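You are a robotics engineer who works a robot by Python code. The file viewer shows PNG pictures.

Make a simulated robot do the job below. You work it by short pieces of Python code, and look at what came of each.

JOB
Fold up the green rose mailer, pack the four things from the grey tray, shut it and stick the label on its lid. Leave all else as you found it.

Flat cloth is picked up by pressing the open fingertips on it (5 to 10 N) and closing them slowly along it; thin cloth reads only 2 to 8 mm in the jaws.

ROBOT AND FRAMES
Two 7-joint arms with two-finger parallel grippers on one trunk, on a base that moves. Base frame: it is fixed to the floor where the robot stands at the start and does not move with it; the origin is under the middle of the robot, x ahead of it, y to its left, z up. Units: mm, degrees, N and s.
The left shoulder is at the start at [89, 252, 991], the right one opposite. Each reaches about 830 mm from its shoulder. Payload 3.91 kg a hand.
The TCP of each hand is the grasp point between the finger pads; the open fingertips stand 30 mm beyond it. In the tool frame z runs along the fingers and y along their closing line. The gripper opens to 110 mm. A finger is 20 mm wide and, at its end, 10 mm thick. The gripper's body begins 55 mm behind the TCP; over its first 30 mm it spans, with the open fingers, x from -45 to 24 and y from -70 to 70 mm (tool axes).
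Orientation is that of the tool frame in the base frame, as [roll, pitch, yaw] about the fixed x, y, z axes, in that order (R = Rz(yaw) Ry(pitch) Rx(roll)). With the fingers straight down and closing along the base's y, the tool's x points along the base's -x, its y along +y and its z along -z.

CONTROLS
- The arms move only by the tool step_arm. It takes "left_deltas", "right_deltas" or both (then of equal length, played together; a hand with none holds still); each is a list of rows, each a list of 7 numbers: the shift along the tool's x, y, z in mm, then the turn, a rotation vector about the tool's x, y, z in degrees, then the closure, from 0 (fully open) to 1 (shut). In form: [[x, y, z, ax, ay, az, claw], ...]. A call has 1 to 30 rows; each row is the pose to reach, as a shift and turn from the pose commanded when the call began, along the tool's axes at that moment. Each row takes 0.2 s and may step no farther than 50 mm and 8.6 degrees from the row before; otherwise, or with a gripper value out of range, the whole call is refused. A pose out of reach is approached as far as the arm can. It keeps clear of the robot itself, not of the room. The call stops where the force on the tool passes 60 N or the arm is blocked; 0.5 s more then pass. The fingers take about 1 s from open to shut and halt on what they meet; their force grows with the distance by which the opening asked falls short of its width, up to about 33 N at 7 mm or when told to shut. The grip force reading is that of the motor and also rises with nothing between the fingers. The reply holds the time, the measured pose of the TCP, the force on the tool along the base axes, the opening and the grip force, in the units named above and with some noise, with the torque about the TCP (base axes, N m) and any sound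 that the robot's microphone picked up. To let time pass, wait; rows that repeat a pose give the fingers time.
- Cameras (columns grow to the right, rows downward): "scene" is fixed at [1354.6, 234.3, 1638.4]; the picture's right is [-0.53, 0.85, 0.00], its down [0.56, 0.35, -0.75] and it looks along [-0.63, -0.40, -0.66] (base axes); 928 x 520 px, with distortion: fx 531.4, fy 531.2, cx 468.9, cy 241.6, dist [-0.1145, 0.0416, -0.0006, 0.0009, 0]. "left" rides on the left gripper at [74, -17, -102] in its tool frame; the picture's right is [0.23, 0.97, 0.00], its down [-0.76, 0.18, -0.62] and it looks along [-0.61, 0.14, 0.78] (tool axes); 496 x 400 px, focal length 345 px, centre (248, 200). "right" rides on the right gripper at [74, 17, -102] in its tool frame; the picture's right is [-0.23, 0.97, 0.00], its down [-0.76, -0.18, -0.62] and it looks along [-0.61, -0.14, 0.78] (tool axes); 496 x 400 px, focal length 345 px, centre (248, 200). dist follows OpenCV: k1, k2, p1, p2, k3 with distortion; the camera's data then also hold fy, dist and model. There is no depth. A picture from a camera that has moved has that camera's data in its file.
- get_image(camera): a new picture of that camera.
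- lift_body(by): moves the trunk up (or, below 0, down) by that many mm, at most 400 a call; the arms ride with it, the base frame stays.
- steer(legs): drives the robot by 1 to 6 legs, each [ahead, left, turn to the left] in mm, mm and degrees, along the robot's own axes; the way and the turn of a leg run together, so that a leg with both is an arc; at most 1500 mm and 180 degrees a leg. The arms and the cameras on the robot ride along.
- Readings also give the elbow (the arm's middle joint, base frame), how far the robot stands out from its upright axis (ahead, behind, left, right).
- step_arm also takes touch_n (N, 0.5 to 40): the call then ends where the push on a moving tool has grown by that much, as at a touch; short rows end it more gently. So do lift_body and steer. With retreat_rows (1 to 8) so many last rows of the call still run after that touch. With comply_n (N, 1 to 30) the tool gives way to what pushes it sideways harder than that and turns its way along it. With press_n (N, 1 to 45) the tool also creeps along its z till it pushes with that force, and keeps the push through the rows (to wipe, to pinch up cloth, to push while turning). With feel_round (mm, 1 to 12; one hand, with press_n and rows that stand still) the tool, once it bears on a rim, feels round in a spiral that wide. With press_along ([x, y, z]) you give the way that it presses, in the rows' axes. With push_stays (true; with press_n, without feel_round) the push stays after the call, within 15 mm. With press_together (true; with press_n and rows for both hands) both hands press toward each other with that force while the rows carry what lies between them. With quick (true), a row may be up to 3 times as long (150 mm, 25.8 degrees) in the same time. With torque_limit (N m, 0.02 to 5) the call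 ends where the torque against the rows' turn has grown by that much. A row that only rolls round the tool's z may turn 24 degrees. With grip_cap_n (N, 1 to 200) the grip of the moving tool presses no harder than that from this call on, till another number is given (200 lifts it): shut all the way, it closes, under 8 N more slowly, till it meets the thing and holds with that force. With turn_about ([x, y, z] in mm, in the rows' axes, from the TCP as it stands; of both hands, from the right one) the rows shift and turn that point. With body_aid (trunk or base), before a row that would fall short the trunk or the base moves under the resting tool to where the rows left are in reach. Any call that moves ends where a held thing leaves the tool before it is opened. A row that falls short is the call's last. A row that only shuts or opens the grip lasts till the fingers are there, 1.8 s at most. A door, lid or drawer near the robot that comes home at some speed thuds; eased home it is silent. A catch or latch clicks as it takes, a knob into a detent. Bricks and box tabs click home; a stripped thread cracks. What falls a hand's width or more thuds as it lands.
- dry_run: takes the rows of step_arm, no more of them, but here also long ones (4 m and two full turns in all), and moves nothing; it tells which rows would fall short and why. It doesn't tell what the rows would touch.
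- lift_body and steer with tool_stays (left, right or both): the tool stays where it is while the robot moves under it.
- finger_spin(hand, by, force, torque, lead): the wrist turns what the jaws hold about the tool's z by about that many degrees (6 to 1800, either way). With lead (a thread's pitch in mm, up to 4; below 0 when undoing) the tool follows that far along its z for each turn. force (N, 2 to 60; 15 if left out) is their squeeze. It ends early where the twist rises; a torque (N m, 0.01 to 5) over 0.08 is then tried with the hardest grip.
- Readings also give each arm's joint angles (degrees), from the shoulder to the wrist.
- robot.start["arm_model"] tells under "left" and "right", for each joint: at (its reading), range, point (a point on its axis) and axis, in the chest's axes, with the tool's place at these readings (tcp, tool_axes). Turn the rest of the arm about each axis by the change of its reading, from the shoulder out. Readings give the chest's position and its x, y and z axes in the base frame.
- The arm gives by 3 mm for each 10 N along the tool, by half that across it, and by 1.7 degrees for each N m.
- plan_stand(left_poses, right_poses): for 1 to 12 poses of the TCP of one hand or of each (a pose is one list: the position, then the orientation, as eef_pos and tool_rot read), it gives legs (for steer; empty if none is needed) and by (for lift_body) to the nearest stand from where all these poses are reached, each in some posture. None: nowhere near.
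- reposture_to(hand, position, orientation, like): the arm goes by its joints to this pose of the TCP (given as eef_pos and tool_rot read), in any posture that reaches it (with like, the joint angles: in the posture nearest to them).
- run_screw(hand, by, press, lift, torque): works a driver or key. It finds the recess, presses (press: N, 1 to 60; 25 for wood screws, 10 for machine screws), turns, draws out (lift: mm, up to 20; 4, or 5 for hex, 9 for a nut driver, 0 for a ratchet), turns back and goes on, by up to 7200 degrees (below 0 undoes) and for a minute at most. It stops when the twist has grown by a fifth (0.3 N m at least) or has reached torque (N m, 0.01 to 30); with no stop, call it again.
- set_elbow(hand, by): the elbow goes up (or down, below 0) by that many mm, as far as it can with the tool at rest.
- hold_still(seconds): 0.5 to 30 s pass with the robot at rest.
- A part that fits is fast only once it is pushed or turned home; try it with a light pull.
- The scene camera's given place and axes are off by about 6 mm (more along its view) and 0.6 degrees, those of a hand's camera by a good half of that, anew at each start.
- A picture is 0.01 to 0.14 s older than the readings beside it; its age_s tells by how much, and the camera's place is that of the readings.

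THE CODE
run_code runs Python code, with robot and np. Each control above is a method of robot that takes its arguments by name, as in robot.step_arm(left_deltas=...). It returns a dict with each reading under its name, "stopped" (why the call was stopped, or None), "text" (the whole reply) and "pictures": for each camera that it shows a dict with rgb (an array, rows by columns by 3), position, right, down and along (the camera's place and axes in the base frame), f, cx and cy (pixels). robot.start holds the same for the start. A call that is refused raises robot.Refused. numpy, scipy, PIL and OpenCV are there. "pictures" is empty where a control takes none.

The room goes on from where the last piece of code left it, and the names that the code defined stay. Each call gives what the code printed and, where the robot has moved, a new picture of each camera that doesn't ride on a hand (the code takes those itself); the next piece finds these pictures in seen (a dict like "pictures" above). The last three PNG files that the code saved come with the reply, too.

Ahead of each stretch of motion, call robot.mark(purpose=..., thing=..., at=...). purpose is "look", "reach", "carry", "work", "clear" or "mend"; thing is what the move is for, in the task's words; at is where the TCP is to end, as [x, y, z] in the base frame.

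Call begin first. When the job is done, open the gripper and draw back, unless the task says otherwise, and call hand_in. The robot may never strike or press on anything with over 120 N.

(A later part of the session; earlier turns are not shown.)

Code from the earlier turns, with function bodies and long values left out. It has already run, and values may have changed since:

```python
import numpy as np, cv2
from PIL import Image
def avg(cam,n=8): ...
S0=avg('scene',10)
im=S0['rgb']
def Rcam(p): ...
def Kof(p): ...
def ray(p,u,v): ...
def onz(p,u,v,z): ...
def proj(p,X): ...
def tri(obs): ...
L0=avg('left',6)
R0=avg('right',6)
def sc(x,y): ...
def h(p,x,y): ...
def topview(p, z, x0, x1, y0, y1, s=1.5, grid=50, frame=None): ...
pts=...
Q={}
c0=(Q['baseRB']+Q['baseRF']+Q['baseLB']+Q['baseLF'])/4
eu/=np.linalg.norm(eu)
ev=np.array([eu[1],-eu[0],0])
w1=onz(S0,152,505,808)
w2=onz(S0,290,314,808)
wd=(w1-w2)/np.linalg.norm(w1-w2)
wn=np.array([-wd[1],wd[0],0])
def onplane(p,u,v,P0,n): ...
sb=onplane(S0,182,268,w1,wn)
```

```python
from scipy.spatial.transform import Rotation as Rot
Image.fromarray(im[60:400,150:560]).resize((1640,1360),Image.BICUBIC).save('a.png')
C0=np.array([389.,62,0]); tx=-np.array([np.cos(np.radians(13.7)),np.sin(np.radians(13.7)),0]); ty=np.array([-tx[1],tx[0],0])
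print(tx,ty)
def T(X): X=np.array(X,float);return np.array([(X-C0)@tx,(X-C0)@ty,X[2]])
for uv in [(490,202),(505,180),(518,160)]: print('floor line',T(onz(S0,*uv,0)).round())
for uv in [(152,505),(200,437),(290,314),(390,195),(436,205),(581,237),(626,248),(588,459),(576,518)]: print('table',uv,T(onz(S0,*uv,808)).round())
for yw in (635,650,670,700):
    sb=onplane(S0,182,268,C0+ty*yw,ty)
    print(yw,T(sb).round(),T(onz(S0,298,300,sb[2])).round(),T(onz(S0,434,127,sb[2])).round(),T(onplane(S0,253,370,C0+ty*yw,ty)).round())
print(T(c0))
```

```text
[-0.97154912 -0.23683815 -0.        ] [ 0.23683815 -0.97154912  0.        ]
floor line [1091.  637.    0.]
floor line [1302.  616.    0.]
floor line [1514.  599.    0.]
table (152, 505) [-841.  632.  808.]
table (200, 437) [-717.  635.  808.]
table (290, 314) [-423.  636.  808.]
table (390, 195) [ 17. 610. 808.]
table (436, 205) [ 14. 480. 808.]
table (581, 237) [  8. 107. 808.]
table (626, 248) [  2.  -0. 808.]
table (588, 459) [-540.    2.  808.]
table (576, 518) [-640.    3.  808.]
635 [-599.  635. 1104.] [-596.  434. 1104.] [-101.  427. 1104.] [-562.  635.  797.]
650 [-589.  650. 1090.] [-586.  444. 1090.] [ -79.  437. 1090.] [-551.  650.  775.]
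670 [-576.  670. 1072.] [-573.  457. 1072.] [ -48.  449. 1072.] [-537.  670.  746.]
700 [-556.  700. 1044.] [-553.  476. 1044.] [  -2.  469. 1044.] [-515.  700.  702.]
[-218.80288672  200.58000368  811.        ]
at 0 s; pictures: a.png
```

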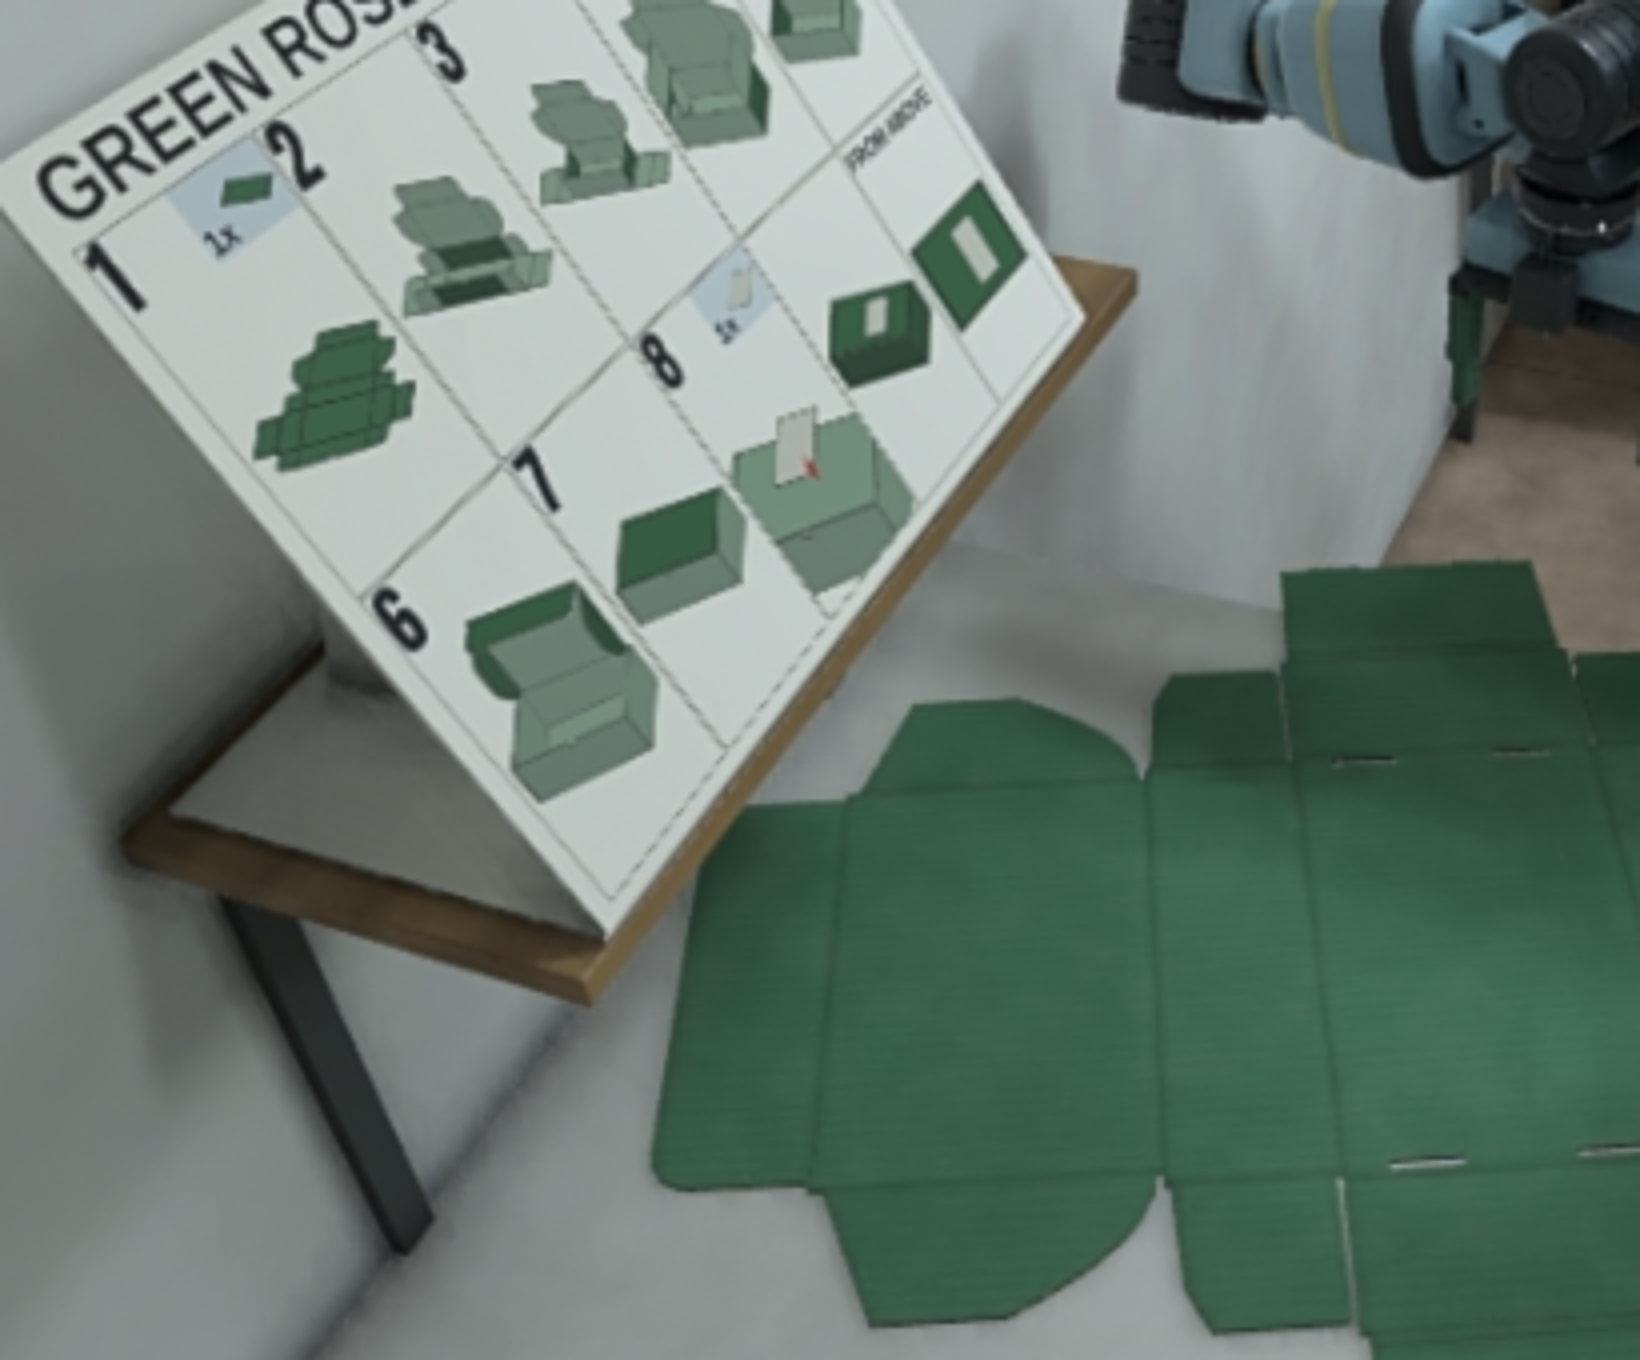

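```python
from scipy.optimize import least_squares
AM=robot.start['arm_model']
RT=np.array([tx,ty,[0,0,1.]]).T   # table->base
def B(p): return C0+RT@np.array(p,float)
def unit(v): v=np.array(v,float);return v/np.linalg.norm(v)
def ori(z,xh):
    z=unit(z);x=unit(np.array(xh,float)-z*(z@np.array(xh,float)));return np.array([x,np.cross(z,x),z]).T
def rodr(a,t):
    K=np.array([[0,-a[2],a[1]],[a[2],0,-a[0]],[-a[1],a[0],0]]);return np.eye(3)+np.sin(t)*K+(1-np.cos(t))*K@K
MOD={h_:dict(at=np.array(AM[h_]['at']),rng=np.array(AM[h_]['range']),pt=np.array(AM[h_]['point']),ax=np.array([unit(a) for a in AM[h_]['axis']]),tcp=np.array(AM[h_]['tcp']),R=np.array(AM[h_]['tool_axes']).T) for h_ in('left','right')}
def fk(h_,q,jac=False):
    m=MOD[h_];R=np.eye(3);t=np.zeros(3);P_=[];A=[]
    for i in range(7):
        P_.append(R@m['pt'][i]+t);A.append(R@m['ax'][i])
        Ri=rodr(m['ax'][i],np.radians(q[i]-m['at'][i]));t=t+R@(m['pt'][i]-Ri@m['pt'][i]);R=R@Ri
    p=R@m['tcp']+t;Rr=R@m['R'];P_=np.array(P_);A=np.array(A)
    if jac: return p,Rr,P_,np.vstack([np.cross(A,p-P_).T/200,A.T])
    return p,Rr,P_
def ik(h_,p,R,q0,it=60):
    m=MOD[h_];q=np.array(q0,float);mid=m['rng'].mean(1);half=(m['rng'][:,1]-m['rng'][:,0])/2
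    for k in range(it):
        pp,RR,P_,J=fk(h_,q,True)
        e=np.r_[(p-pp)/200,Rot.from_matrix(R@RR.T).as_rotvec()]
        Ji=J.T@np.linalg.inv(J@J.T+1e-3*np.eye(6))
        s=(q-mid)/half;g=-0.15*s**3 if k<it-8 else 0*s
        dq=Ji@e+(np.eye(7)-Ji@J)@g
        dq*=min(1,0.3/max(1e-9,abs(dq).max()))
        q=np.clip(q+np.degrees(dq),m['rng'][:,0],m['rng'][:,1])
    pp,RR,P_=fk(h_,q)
    err=np.linalg.norm(p-pp)+3*np.degrees(Rot.from_matrix(R@RR.T).magnitude())
    return q,err,np.minimum(q-m['rng'][:,0],m['rng'][:,1]-q).min(),P_
def chest(Xt,Yt,yaw,cx,cz,pitch):
    # in table frame; yaw = turn to left from facing +Yt
    Rz=Rot.from_euler('z',90+yaw,degrees=True).as_matrix()
    return np.array([Xt,Yt,0])+Rz@np.array([cx,0,cz]),Rz@Rot.from_euler('y',pitch,degrees=True).as_matrix()
ZT=808
bc=np.array([-160,55,ZT])
def tipp(tip,R): return bc+np.array(tip,float)-30*R[:,2]
Dn=ori([0,0,-1],[0,-1,0])
def side(phi,s=1,fw=0): return ori([-s*np.sin(np.radians(phi)),fw,-np.cos(np.radians(phi))],[0,-1,0])
keys={'left':[((-59-60,146,3),Rot.from_euler('z',22,degrees=True).as_matrix()@Dn),((-60,-12,3),Dn),((-210,-30,45),side(55,-1)),((-200,60,45),side(60,-1)),((-300,-75,-15),side(50,-1,.6)),((-150,0,160),side(40,-1)),((-110,0,20),Dn)],
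'right':[((60,-160,-20),ori([-.4,.55,-.7],[0,0,-1])),((60,-55,55),ori([-.4,.55,-.7],[0,0,-1])),((195,280,-20),side(75)),((120,100,70),side(65)),((210,-100,45),side(60)),((310,0,-20),side(60)),((150,0,160),side(40)),((110,0,20),Dn)]}
for st in [(-20,-300,15),(-60,-380,15),(-20,-380,25),(-100,-420,10),(-160,-400,0)]:
  for cfg in [(73,1002,36),(55,1140,22),(35,1230,10)]:
    cp,cR=chest(*st,*cfg);out=[]
    for h_ in keys:
        q=MOD[h_]['at']
        for tip,R in keys[h_]:
            q,e,mg,_=ik(h_,cR.T@(tipp(tip,R)-cp),cR.T@R,q)
            out.append('%3d'%mg if e<3 else '  X')
        out.append(' |')
    print(st,cfg,''.join(out))
```

```text
(-20, -300, 15) (73, 1002, 36)  22 15 12 15  X 21 16 |  X  X 13 10  X  0  0 14 |
(-20, -300, 15) (55, 1140, 22)  35 20  0  X  X 27 21 |  X  X 12  8  X  X  X 18 |
(-20, -300, 15) (35, 1230, 10)  43 32  X  X  X 19 32 |  0  0  8 14  8  2  1 28 |
(-60, -380, 15) (73, 1002, 36)  23 23 20 14  X 22 21 |  X  X  2 26  X  X 12 20 |
(-60, -380, 15) (55, 1140, 22)  32 36  3  X  X 29 34 |  0  X  X  0  X  X  X  X |
(-60, -380, 15) (35, 1230, 10)  22 40  X  X  X 20 42 |  X  X  X  7  1  0  X  X |
(-20, -380, 25) (73, 1002, 36)  20 24 13  4  6 18 22 |  X  X  7 18  X 11  6  3 |
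(-20, -380, 25) (55, 1140, 22)  14 35  X  X  X 19 35 |  1  X 12  0  X 27  X  X |
(-20, -380, 25) (35, 1230, 10)   X  X  X  X  X  X  X |  X  X  X 12 13  X  X 31 |
(-100, -420, 10) (73, 1002, 36)  22 23 23 16  X 24 21 |  X  X  X  X  X  X  X  X |
(-100, -420, 10) (55, 1140, 22)  28 36  7  0  X 33 34 |  X  0  X  X  X  X  X  X |
(-100, -420, 10) (35, 1230, 10)   X 37  X  X  X 23 42 |  X  X  X  X  X  X  X  X |
(-160, -400, 0) (73, 1002, 36)  22 23 21 26  3 29 20 |  X  X  X  X  X  X  X  X |
(-160, -400, 0) (55, 1140, 22)  35 36 12  9  3 26 33 |  X  X  X  X  X  X  X  X |
(-160, -400, 0) (35, 1230, 10)  36 42  2  X  X 32 41 |  X  X  X  X  0  X 32 41 |
at 0 s; pictures: none, as the robot has not moved
```

```python
rng=np.random.default_rng(0)
seeds=[[144,35,-75,90,-70,105,-110],[90,30,-30,90,-60,60,-60],[60,20,-20,80,0,30,0],[100,50,-60,80,-20,60,60],[100,50,-60,80,100,-60,0],[60,20,0,80,60,-40,60],[80,20,-10,80,-120,40,100]]
def ikbest(h_,p,R,extra=[]):
    best=None
    for s in list(extra)+seeds:
        q,e,mg,P_=ik(h_,p,R,s,40)
        sc_=mg if e<3 else -e
        if best is None or sc_>best[0]+3: best=(sc_,q,P_)
    return best
st=(-60,-380,15);cfg=(55,1140,22)
cp,cR=chest(*st,*cfg)
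for h_ in keys:
    for tip,R in keys[h_]:
        for roll in (0,180):
            R2=R@Rot.from_euler('z',roll,degrees=True).as_matrix()
            s,q,P_=ikbest(h_,cR.T@(tipp(tip,R2)-cp),cR.T@R2)
            print(h_,tip,R2[:,2].round(2),roll,round(s),q.round(),(cp+cR@P_[3]).round())
```

```text
left (-119, 146, 3) [ 0.  0. -1.] 0 32 [ 105.    9.  -97.   59.  -92.   80. -122.] [-431.  -61. 1088.]
left (-119, 146, 3) [ 0.  0. -1.] 180 32 [103.   9. -93.  59. -96.  82.  58.] [-432.  -63. 1078.]
left (-60, -12, 3) [ 0.  0. -1.] 0 37 [ 107.   21. -101.  104.  -98.   78. -110.] [-491.  -88. 1097.]
left (-60, -12, 3) [ 0.  0. -1.] 180 36 [ 107.   21. -101.  104.  -98.   79.   70.] [-492.  -88. 1096.]
left (-210, -30, 45) [ 0.82  0.   -0.57] 0 37 [ 65.  52. -50.  93. 117. -78.  10.] [-607. -278.  985.]
left (-210, -30, 45) [ 0.82  0.   -0.57] 180 48 [ 85.  58. -79.  93. -48.  67.   2.] [-627. -266. 1047.]
left (-200, 60, 45) [ 0.87  0.   -0.5 ] 0 30 [ 74.  36. -51.  67. 117. -85.   3.] [-555. -193.  975.]
left (-200, 60, 45) [ 0.87  0.   -0.5 ] 180 40 [ 89.  41. -80.  67. -42.  75.  -5.] [-578. -185. 1031.]
left (-300, -75, -15) [ 0.66  0.51 -0.55] 0 37 [ 20.  68. -20. 107. 117. -44.  -6.] [-622. -430.  996.]
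left (-300, -75, -15) [ 0.66  0.51 -0.55] 180 37 [ 64.  80. -76. 107. -37.  31. -25.] [-650. -395. 1072.]
left (-150, 0, 160) [ 0.64  0.   -0.77] 0 33 [ 90.  46. -60. 102. 110. -82.  38.] [-599. -204. 1055.]
left (-150, 0, 160) [ 0.64  0.   -0.77] 180 42 [105.  50. -80. 102. -61.  72.  33.] [-611. -208. 1110.]
left (-110, 0, 20) [ 0.  0. -1.] 0 35 [ 108.   27.  -99.  104.  -97.   80. -117.] [-525. -110. 1104.]
left (-110, 0, 20) [ 0.  0. -1.] 180 35 [108.  27. -99. 104. -97.  80.  63.] [-525. -110. 1105.]
right (60, -160, -20) [-0.41  0.56 -0.72] 0 0 [ 104.   -6. -139.  144. -163.  106.  -39.] [  28.   53. 1065.]
right (60, -160, -20) [-0.41  0.56 -0.72] 180 0 [  64.   23. -110.  144.  -13. -108.  -93.] [209. -19. 889.]
right (60, -55, 55) [-0.41  0.56 -0.72] 0 -32 [ 104.   28. -113.  144. -160.   92.  -76.] [ 214.   82. 1077.]
right (60, -55, 55) [-0.41  0.56 -0.72] 180 -31 [  90.   32. -101.  144. -164.   97.   91.] [ 239.   60. 1014.]
right (195, 280, -20) [-0.97  0.   -0.26] 0 -9 [  85.   25. -100.    9.    3.   86.  152.] [201.  53. 983.]
right (195, 280, -20) [-0.97  0.   -0.26] 180 -11 [ 77.  28. -48.  19. -46.  84. -20.] [226.  45. 976.]
right (120, 100, 70) [-0.91  0.   -0.42] 0 37 [ 44.  47. -26. 107. 101. -57.  36.] [360. -74. 922.]
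right (120, 100, 70) [-0.91  0.   -0.42] 180 37 [ 62.  60. -55. 107. -61.  40.  28.] [ 395.  -42. 1000.]
right (210, -100, 45) [-0.87  0.   -0.5 ] 0 3 [ -18.   54.   13.  141.  -83.   51. -148.] [ 455. -267.  969.]
right (210, -100, 45) [-0.87  0.   -0.5 ] 180 3 [ 27.  94. -50. 141. -41.  14.  -3.] [ 482. -139. 1131.]
right (310, 0, -20) [-0.87  0.   -0.5 ] 0 34 [ -2.  47.  15. 110. 107. -73.  10.] [ 421. -242.  918.]
right (310, 0, -20) [-0.87  0.   -0.5 ] 180 32 [  92.   88. -115.  110.  -17.   39.  -30.] [ 476. -127. 1107.]
right (150, 0, 160) [-0.64  0.   -0.77] 0 9 [  90.   70.  -65.  135.  -83.   59. -104.] [ 423.  -36. 1093.]
right (150, 0, 160) [-0.64  0.   -0.77] 180 9 [ 85.  69. -58. 135. -84.  62.  77.] [ 421.  -36. 1081.]
right (110, 0, 20) [ 0.  0. -1.] 0 25 [ 106.   36.  -98.  119. -100.   82.  -80.] [ 254.   76. 1096.]
right (110, 0, 20) [ 0.  0. -1.] 180 25 [  99.   36.  -91.  119. -103.   88.   98.] [ 258.   70. 1067.]
at 0 s; pictures: none, as the robot has not moved
```

```python
ST=dict(robot.start)
def Rof(rpy): return Rot.from_euler('xyz',rpy,degrees=True).as_matrix()
def cur(h_): 
    return T(ST[h_+'_eef_pos']),RT.T@Rof(ST[h_+'_tool_rot'])
def rowof(p0,R0_,p,R,c):
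    return list(R0_.T@(p-p0))+list(np.degrees(Rot.from_matrix(R0_.T@R).as_rotvec()))+[c]
def azel(az,el): # az: to the left from +Y, el: downward
    a,e=np.radians([az,el]);return np.array([-np.sin(a)*np.cos(e),np.cos(a)*np.cos(e),-np.sin(e)])
def hand(az,el,roll=0):
    # roll 0: camera up (over the hand); roll>0 turns about tool z
    a,e=np.radians([az,el]);up=np.array([-np.sin(a)*np.sin(e),np.cos(a)*np.sin(e),np.cos(e)])
    return ori(azel(az,el),up)@Rot.from_euler('z',roll,degrees=True).as_matrix()
def vdry(h_,poses,st):
    # virtual stand
    Rz=Rot.from_euler('z',90+st[2],degrees=True).as_matrix();o=np.array([st[0],st[1],0])
    p0=np.array(ST[h_+'_eef_pos']);R0_=Rof(ST[h_+'_tool_rot'])
    rows=[rowof(p0,R0_,Rz.T@(p-o),Rz.T@R,0) for p,R in poses]
    try:
        r=robot.dry_run(**{h_+'_deltas':rows});return r
    except robot.Refused as e: return {'text':'REF '+str(e)}
for roll in (0,-90,90,180): print(roll,hand(90,30,roll)[:,0].round(2))
def rp(r1,r2):
    L=[((70,-200,-10),hand(40,35,r1)),((70,-155,-15),hand(40,35,r1)),((70,-140,40),hand(40,35,r1)),((70,-55,55),hand(40,35,r1)),
    ((200,-130,60),hand(60,35,r1)),((260,50,90),hand(70,30,r2)),((240,250,20),hand(65,20,r2)),((195,265,-15),hand(65,20,r2)),((120,180,80),hand(75,25,r2)),((110,65,60),hand(85,25,r2)),((210,100,45),hand(85,25,r2)),((115,40,45),hand(85,25,r2)),
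    ((210,-100,45),hand(70,30,r2)),((120,-40,45),hand(80,30,r2)),((340,0,20),hand(80,30,r2)),((310,0,-15),hand(80,30,r2)),((270,0,110),hand(80,30,r2)),((150,0,165),hand(90,45,r2)),((110,0,20),Dn)]
    return [(tipp(t,R),R) for t,R in L]
r=vdry('right',rp(-90,-90),(-160,-420,0));print(r.keys());print(r['text'])
```

```text
0 [-0.5   0.    0.87]
-90 [-0. -1.  0.]
90 [-0.  1.  0.]
180 [ 0.5   0.   -0.87]
dict_keys(['stopped', 'text', 'right hand would fall short', 'pictures'])
right hand would fall short: row 1, 2, 3, 4, 5, 6 (row 1: joint 4 at its end (1 is at the shoulder); short by 152.0 mm and 50.0 degrees; another posture of the arm reaches the last pose; with body_aid the robot looks for a place from which the rows are in reach)
at 0 s; pictures: scene
```

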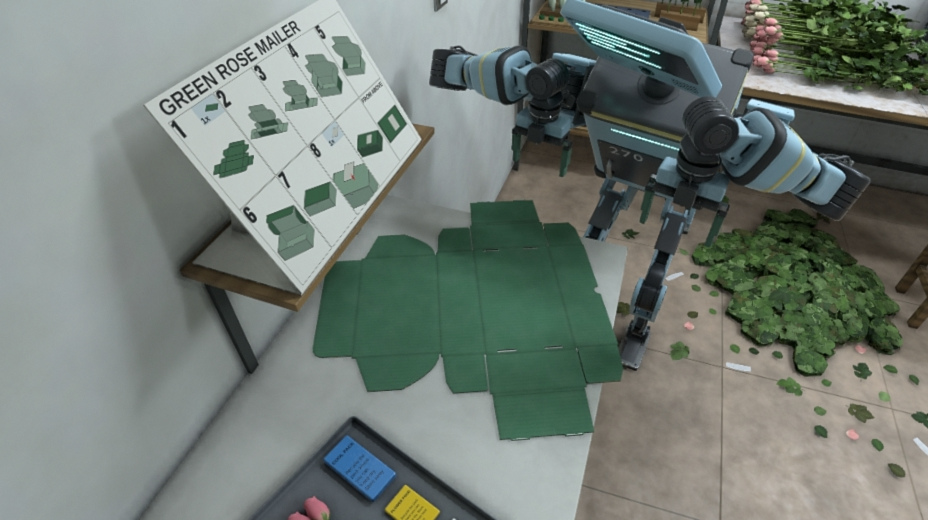

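```python
import re
def rp(az,el,r1,r2,X=70):
    F=hand(az,el,r1)
    L=[((X,-185,0),F),((X,-155,-15),F),((X,-140,40),F),((X,-55,55),F),
    ((200,-110,80),hand(70,35,r1)),((260,50,90),hand(70,30,r2)),((240,230,20),hand(55,20,r2)),((195,255,-15),hand(55,20,r2)),((120,180,80),hand(75,25,r2)),((110,65,60),hand(85,25,r2)),((210,100,45),hand(85,25,r2)),((115,40,45),hand(85,25,r2)),
    ((210,-100,45),hand(70,30,r2)),((120,-40,45),hand(80,30,r2)),((340,0,20),hand(80,30,r2)),((310,0,-15),hand(80,30,r2)),((270,0,110),hand(80,30,r2)),((150,0,165),hand(90,45,r2)),((110,0,20),Dn)]
    return [(tipp(t,R),R) for t,R in L]
import time
t0=time.time()
for st in [(-160,-500,0),(-160,-550,0),(-60,-520,15),(-60,-570,15),(40,-560,25),(-260,-520,-10)]:
    for az,el,r1,X in [(60,30,-90,100),(30,45,-90,40),(70,15,-90,120)]:
        r=vdry('right',rp(az,el,r1,-90,X),st);print(st,az,el,r1,r['text'][:170])
print(time.time()-t0)
```

```text
(-160, -500, 0) 60 30 -90 right hand would fall short: row 1, 2, 3 (row 1: joint 4 at its end (1 is at the shoulder); short by 77.0 mm and 32.0 degrees; another posture of the arm reaches the last
(-160, -500, 0) 30 45 -90 right hand would fall short: row 1, 2, 3 (row 1: joint 4 at its end (1 is at the shoulder); short by 93.0 mm and 36.0 degrees; another posture of the arm reaches the last
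(-160, -500, 0) 70 15 -90 right hand would fall short: row 1 (row 1: joint 4 at its end (1 is at the shoulder); short by 65.0 mm and 32.0 degrees; another posture of the arm reaches the last pose;
(-160, -550, 0) 60 30 -90 right hand would fall short: row 1, 7, 8, 9 (row 1: joint 4 at its end (1 is at the shoulder); short by 36.0 mm and 15.0 degrees; another posture of the arm reaches the l
(-160, -550, 0) 30 45 -90 right hand would fall short: row 1, 7, 8, 9 (row 1: joint 4 at its end (1 is at the shoulder); short by 56.0 mm and 22.0 degrees; another posture of the arm reaches the l
(-160, -550, 0) 70 15 -90 right hand would fall short: row 7, 8, 9 (row 7: joint 7 at its end (1 is at the shoulder); short by 16.0 mm and 2.0 degrees; another posture of the arm reaches the last 
(-60, -520, 15) 60 30 -90 right hand would fall short: row 1, 2, 3, 4 (row 1: joint 4 at its end (1 is at the shoulder); short by 88.0 mm and 41.0 degrees; another posture of the arm reaches the l
(-60, -520, 15) 30 45 -90 right hand would fall short: row 1, 2, 3, 5 (row 1: joint 4 at its end (1 is at the shoulder); short by 90.0 mm and 40.0 degrees; another posture of the arm reaches the l
(-60, -520, 15) 70 15 -90 right hand would fall short: row 1, 2, 3, 4 (row 1: joint 4 at its end (1 is at the shoulder); short by 91.0 mm and 47.0 degrees; another posture of the arm reaches the l
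(-60, -570, 15) 60 30 -90 right hand would fall short: row 1, 2, 3 (row 1: joint 4 at its end (1 is at the shoulder); short by 66.0 mm and 32.0 degrees; another posture of the arm reaches the last
(-60, -570, 15) 30 45 -90 right hand would fall short: row 1 (row 1: joint 4 at its end (1 is at the shoulder); short by 49.0 mm and 23.0 degrees; another posture of the arm reaches the last pose;
(-60, -570, 15) 70 15 -90 right hand would fall short: row 1 (row 1: joint 4 at its end (1 is at the shoulder); short by 64.0 mm and 35.0 degrees; another posture of the arm reaches the last pose;
(40, -560, 25) 60 30 -90 right hand would fall short: row 1, 2, 3 (row 1: joint 4 at its end (1 is at the shoulder); short by 78.0 mm and 38.0 degrees; another posture of the arm reaches the last
(40, -560, 25) 30 45 -90 every row is in reach
(40, -560, 25) 70 15 -90 right hand would fall short: row 1, 2, 3 (row 1: joint 4 at its end (1 is at the shoulder); short by 84.0 mm and 45.0 degrees; another posture of the arm reaches the last
(-260, -520, -10) 60 30 -90 right hand would fall short: row 7, 8, 9, 10, 11, 12, 15, 16 (row 7: joint 7 at its end (1 is at the shoulder); short by 87.0 mm and 9.0 degrees; another posture of the a
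(-260, -520, -10) 30 45 -90 right hand would fall short: row 1, 2, 3, 7, 8, 9, 10, 11, 12, 15, 16 (row 1: joint 4 at its end (1 is at the shoulder); short by 60.0 mm and 24.0 degrees; another postur
(-260, -520, -10) 70 15 -90 right hand would fall short: row 7, 8, 9, 10, 11, 12, 15, 16 (row 7: joint 7 at its end (1 is at the shoulder); short by 82.0 mm and 8.0 degrees; another posture of the a
9.587870836257935
at 0 s; pictures: scene
```

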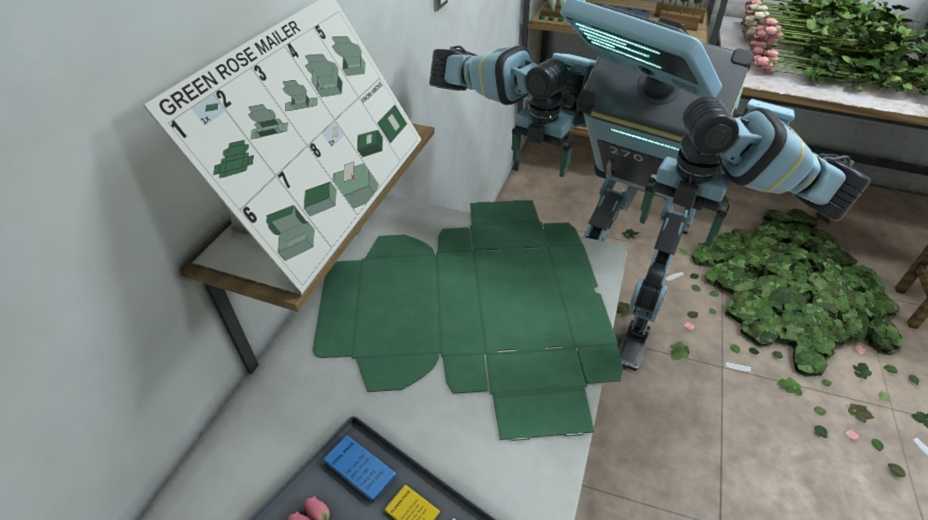

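```python
def boxedges(lo,hi):
    import itertools
    V=np.array(list(itertools.product(*zip(lo,hi))),float)
    return [(V[i],V[j]) for i in range(8) for j in range(i+1,8) if (V[i]!=V[j]).sum()==1]
def crop(p,x0,y0,x1,y1,s):
    return cv2.resize(p['rgb'][y0:y1,x0:x1],None,fx=s,fy=s,interpolation=cv2.INTER_CUBIC)
def drawl(img,p,A,Bb,x0,y0,s,col,n=8):
    uv=proj(p,np.linspace(A,Bb,n));
    if (uv<-5000).any(): return
    uv=(uv-[x0,y0]+.5)*s-.5
    cv2.polylines(img,[np.round(uv*16).astype(np.int32)],False,col,1,cv2.LINE_AA,4)
x0,y0,s=490,40,6
img=crop(S0,x0,y0,760,270,s)
for h_ in('left','right'):
    p0=np.array(ST[h_+'_eef_pos']);R_=Rof(ST[h_+'_tool_rot'])
    for lo,hi in [((-45,-70,-85),(24,70,-55)),((-10,55,-55),(10,65,30)),((-10,-65,-55),(10,-55,30))]:
        for a,b in boxedges(lo,hi): drawl(img,S0,p0+R_@a,p0+R_@b,x0,y0,s,(255,255,0))
    drawl(img,S0,p0,p0-190*R_[:,2],x0,y0,s,(255,0,0))
Image.fromarray(img).save('a.png')
for q4 in (2,10,15,20,30,90,124,135,144):
    q=MOD['right']['at'].copy();q[3]=q4;P_=fk('right',q)[2];print(q4,np.linalg.norm(P_[5]-P_[1]).round())
```

```text
2 641.0
10 643.0
15 642.0
20 641.0
30 634.0
90 495.0
124 354.0
135 301.0
144 256.0
at 0 s; pictures: a.png
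```

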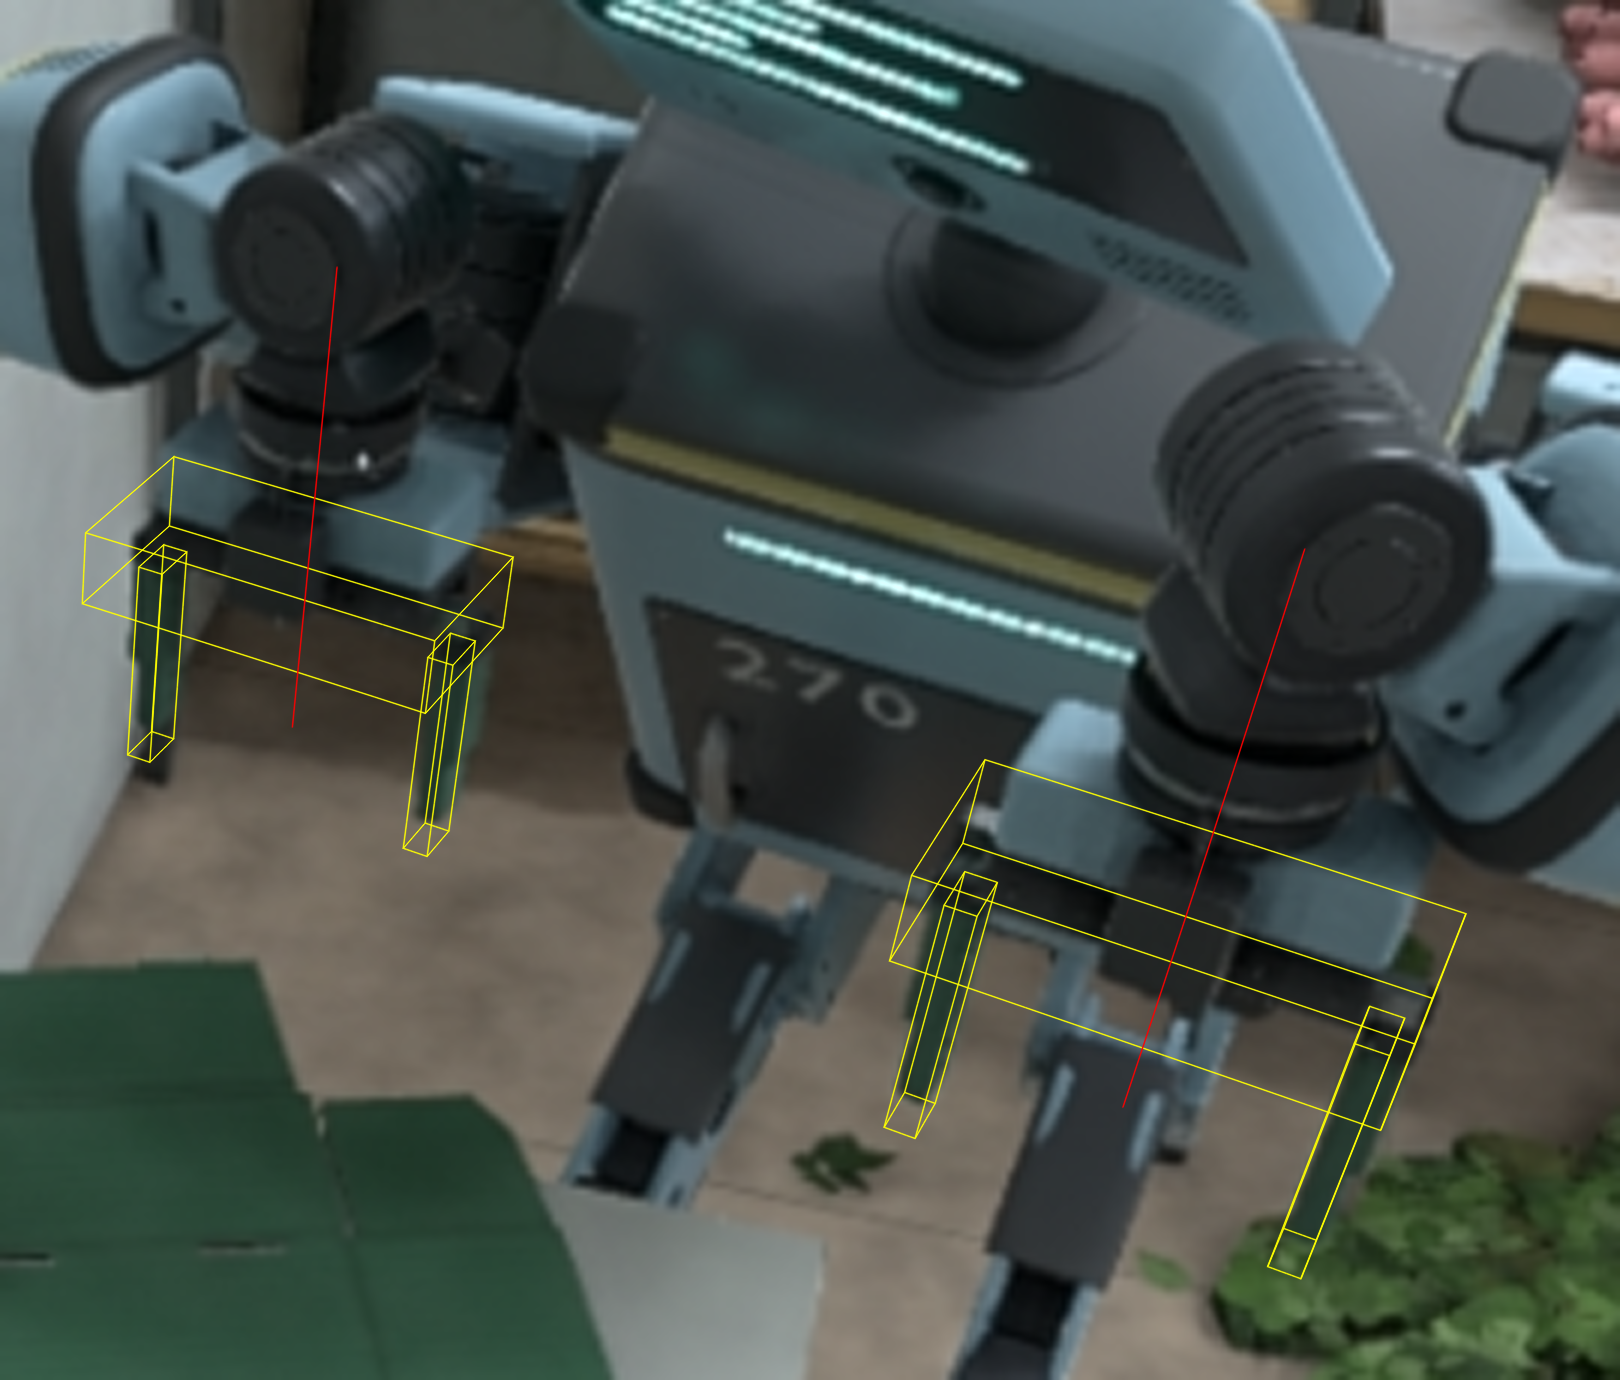

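```python
def upd(r):
    for k,v in r.items():
        if k not in('pictures','text'): ST[k]=v
    return r
def legto(Xt,Yt,yaw):
    x,y,hd=ST['robot x, y, heading'];g=B([Xt,Yt,0]);th=np.radians((13.7-90+yaw-hd+180)%360-180)
    D=Rot.from_euler('z',-hd,degrees=True).as_matrix()[:2,:2]@(g[:2]-[x,y])
    V=np.eye(2) if abs(th)<1e-4 else np.array([[np.sin(th),np.cos(th)-1],[1-np.cos(th),np.sin(th)]])/th
    a=np.linalg.solve(V,D);return [float(a[0]),float(a[1]),float(np.degrees(th))]
def mark(purpose,thing,pt): robot.mark(purpose=purpose,thing=thing,at=[float(v) for v in B(pt)])
def show(r=None):
    if r is not None and r.get('stopped'): print('STOPPED:',r['stopped'])
    for h_ in('left','right'):
        p,R=cur(h_);print(h_,'tcp',p.round(1),'tip',(p+30*R[:,2]-[0,0,ZT]).round(1),'z',R[:,2].round(2),'F',(RT.T@np.array(ST[h_+'_contact_force'])).round(1),'w',ST[h_+'_width'],'g',ST[h_+'_grip_force'],'q',np.round(ST[h_+'_joint angles']).astype(int))
    if r is not None:
        ex=[l for l in r['text'].split('\n') if not re.match(r'(left|right)_(eef|tool|contact|ft|width|grip|joint|elbow)|clock|trunk|robot x|stands|chest',l)]
        print('t',ST['clock'],ex)
leg=legto(-160,-500,0);print(leg)
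mark('reach','green rose mailer',[-327,46,1039])
r=upd(robot.steer(legs=[leg]));print(r['text']);show(r)
print(T(ST['robot x, y, heading']))
L1=avg('left',4);R1=avg('right',4)
Image.fromarray(np.hstack([cv2.resize(q['rgb'][::-1,::-1],None,fx=1.8,fy=1.8,interpolation=cv2.INTER_CUBIC) for q in(L1,R1)])).save('a.png')
```

```text
[-27.28765259346274, 778.3160596603461, -76.3]
clock: 7.1
left_eef_pos: [711.0, 93.6, 1039.4]
left_tool_rot: [-180.0, 0.0, 106.0]
left_contact_force: [-1.5, -0.1, 0.1]
left_ft_torque: [0.06, 0.03, -0.02]
left_width: 110.1
left_grip_force: 0.0
left_joint angles: [144.4, 28.6, -75.4, 81.9, -76.1, 114.7, -121.6]
left_elbow: [874.7, 317.9, 1092.3]
right_eef_pos: [334.1, 147.1, 966.3]
right_tool_rot: [180.0, 0.0, 105.9]
right_contact_force: [-0.4, -0.9, -0.1]
right_ft_torque: [0.01, 0.02, -0.01]
right_width: 109.9
right_grip_force: 0.1
right_joint angles: [146.4, 46.6, -80.2, 124.5, -64.2, 101.6, -98.2]
right_elbow: [36.5, 137.6, 1082.9]
trunk travel left (down, up): [-250.0, 264.0]
robot x, y, heading: [400.1, 572.3, -73.9]
stands out: [598.0, 321.0, 461.0, 542.0]
chest position: [421.7, 504.5, 1002.7]
chest axes: [[0.2209, -0.7759, -0.591], [0.9618, 0.2737, 0.0001], [0.1617, -0.5684, 0.8067]]
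cut short: leg 1
left tcp [-320.3   45.6 1039.4] tip [-320.3   45.6  201.4] z [ 0.  0. -1.] F [ 1.5 -0.3  0.1] w 110.1 g 0.0 q [ 144   29  -75   82  -76  115 -122]
right tcp [ 33.2 -95.7 966.3] tip [ 33.2 -95.7 128.3] z [-0. -0. -1.] F [ 0.6  0.8 -0.1] w 109.9 g 0.1 q [146  47 -80 124 -64 102 -98]
t 7.1 ['cut short: leg 1']
[-131.64270117 -493.15261251  -73.9       ]
at 7 s; pictures: scene, a.png
```

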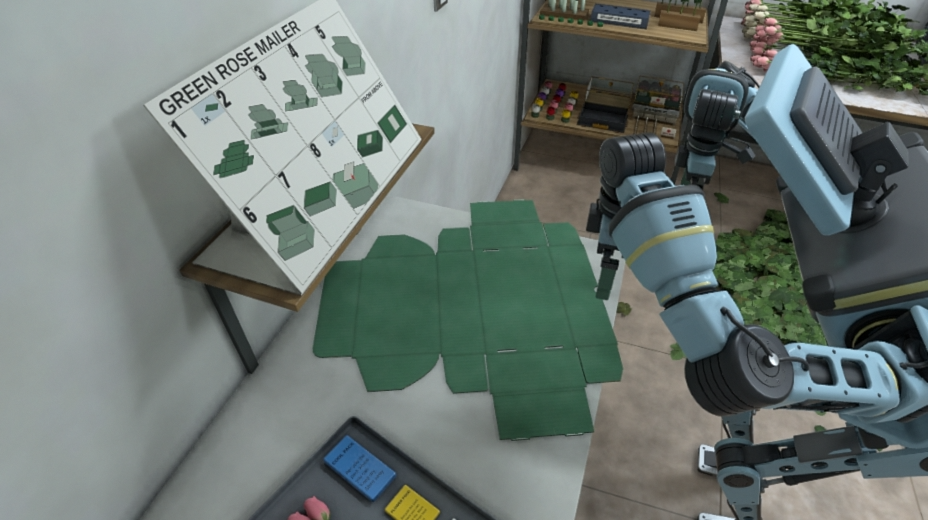

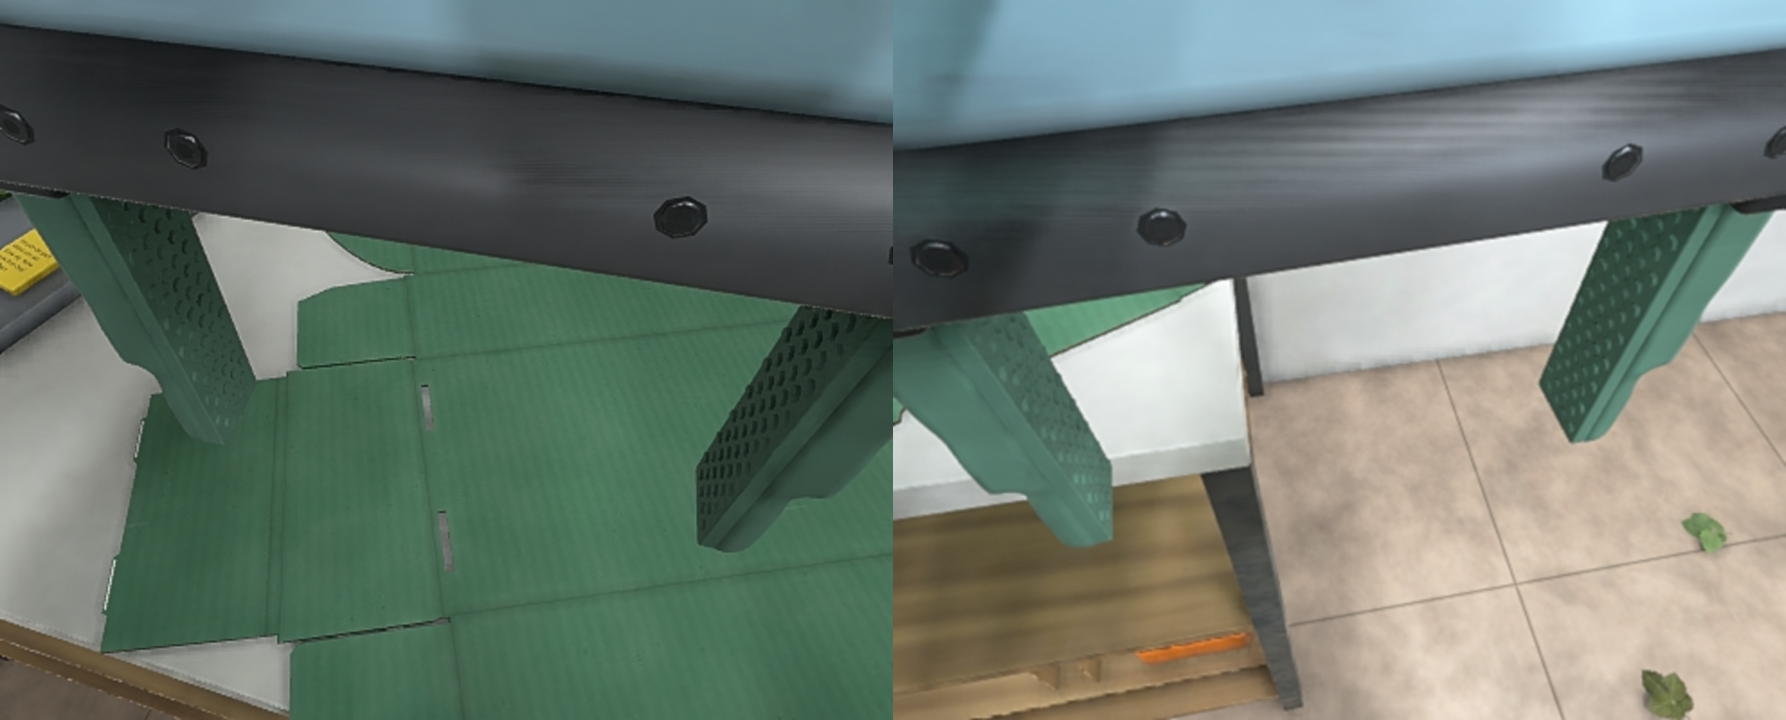

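```python
# blank model: X right, Y away, flat coordinates; hinge: (point, axis) so that +angle folds up
def mir(P_): return [(-x,y) for x,y in P_]
PAN={}
def addp(n,par,poly,hp=None,ax=None): PAN[n]=dict(par=par,poly=np.array([(x,y,0.) for x,y in poly]),hp=None if hp is None else np.array([*hp,0.]),ax=None if ax is None else np.array([*ax,0.]))
def build(W=148,D=87.3,Hf=83,Hb=85.7,We=145,Le=84.5,Ho=87,Sp=7,Hi=82.5,Wl=136,Dl=169,Lt=78,Ld=78):
    PAN.clear()
    addp('base',None,[(-W,-D),(W,-D),(W,D),(-W,D)])
    addp('front','base',[(-We,-D),(We,-D),(We,-D-Hf),(-We,-D-Hf)],(0,-D),(-1,0))
    addp('back','base',[(-We,D),(We,D),(We,D+Hb),(-We,D+Hb)],(0,D),(1,0))
    yl=D+Hb
    addp('lid','back',[(-Wl,yl),(Wl,yl),(Wl,yl+Dl),(-Wl,yl+Dl)],(0,yl),(1,0))
    yt=yl+Dl;wt=Wl-3
    addp('tuck','lid',[(-wt,yt),(wt,yt),(wt,yt+Lt-18),(wt-5,yt+Lt-5),(wt-18,yt+Lt),(18-wt,yt+Lt),(5-wt,yt+Lt-5),(-wt,yt+Lt-18)],(0,yt),(1,0))
    for s,n in((1,'R'),(-1,'L')):
        m=(lambda P_:P_) if s>0 else mir
        for sy,w in((-1,'F'),(1,'B')):
            addp('ear'+n+w,'front' if sy<0 else 'back',m([(We,sy*(D+3.5)),(We+Le,sy*(D+3.5)),(We+Le,sy*(D+66)),(We+60,sy*(D+78)),(We,sy*(D+82))]),(s*We,0),(0,-s))
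        addp('out'+n,'base',m([(W,-D),(W+Ho,-D),(W+Ho,D),(W,D)]),(s*W,0),(0,-s))
        addp('sp'+n,'out'+n,m([(W+Ho,-84),(W+Ho+Sp,-84),(W+Ho+Sp,84),(W+Ho,84)]),(s*(W+Ho),0),(0,-s))
        a=W+Ho+Sp;b=a+Hi
        addp('in'+n,'sp'+n,m([(a,-84),(b,-80),(b,-62),(b+3,-60),(b+3,-31),(b,-29),(b,29),(b+3,31),(b+3,60),(b,62),(b,80),(a,84)]),(s*a,0),(0,-s))
        addp('dust'+n,'lid',m([(Wl,yl+3),(Wl+15,yl+5),(Wl+35,yl+15),(Wl+55,yl+36),(Wl+Ld,yl+73),(Wl+Ld,yl+136),(Wl,yl+163)]),(s*Wl,0),(0,-s))
build()
def frames(box,ang):
    # box=(Xt,Yt,yaw,z) -> table-frame transforms
    F={'base':(Rot.from_euler('z',box[2],degrees=True).as_matrix(),np.array([box[0],box[1],box[3]]))}
    for n,p in PAN.items():
        if p['par'] is None: continue
        R,t=F[p['par']];Ri=rodr(p['ax'],np.radians(ang.get(n,0)))
        F[n]=(R@Ri,t+R@(p['hp']-Ri@p['hp']))
    return F
def polys(box,ang):
    F=frames(box,ang);return {n:PAN[n]['poly']@F[n][0].T+F[n][1] for n in PAN}
def Bm(P_): return C0+np.asarray(P_,float)@RT.T
def overlay(p,box,ang,reg=None,s=2,flip=False,only=None,col=(255,255,0),gain=1.0):
    if reg is None: reg=(0,0,p['rgb'].shape[1],p['rgb'].shape[0])
    img=crop(p,*reg,s)
    if gain!=1: img=np.clip(img*gain,0,255).astype(np.uint8)
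    if box is not None:
      ov=img.copy()
      for n,V in polys(box,ang).items():
        if only and n not in only: continue
        V=Bm(V)
        for i in range(len(V)): drawl(ov,p,V[i],V[(i+1)%len(V)],reg[0],reg[1],s,col)
      img=cv2.addWeighted(img,.35,ov,.65,0)
    return img[::-1,::-1].copy() if flip else img
BOX=[-218.8,200.6,22.6,811];ANG={}
Image.fromarray(overlay(L1,BOX,ANG,s=3,flip=True)).save('a.png')
Image.fromarray(overlay(S0,BOX,ANG,(300,180,640,460),4)).save('b.png')
```

```text
at 7 s; pictures: a.png, b.png
```

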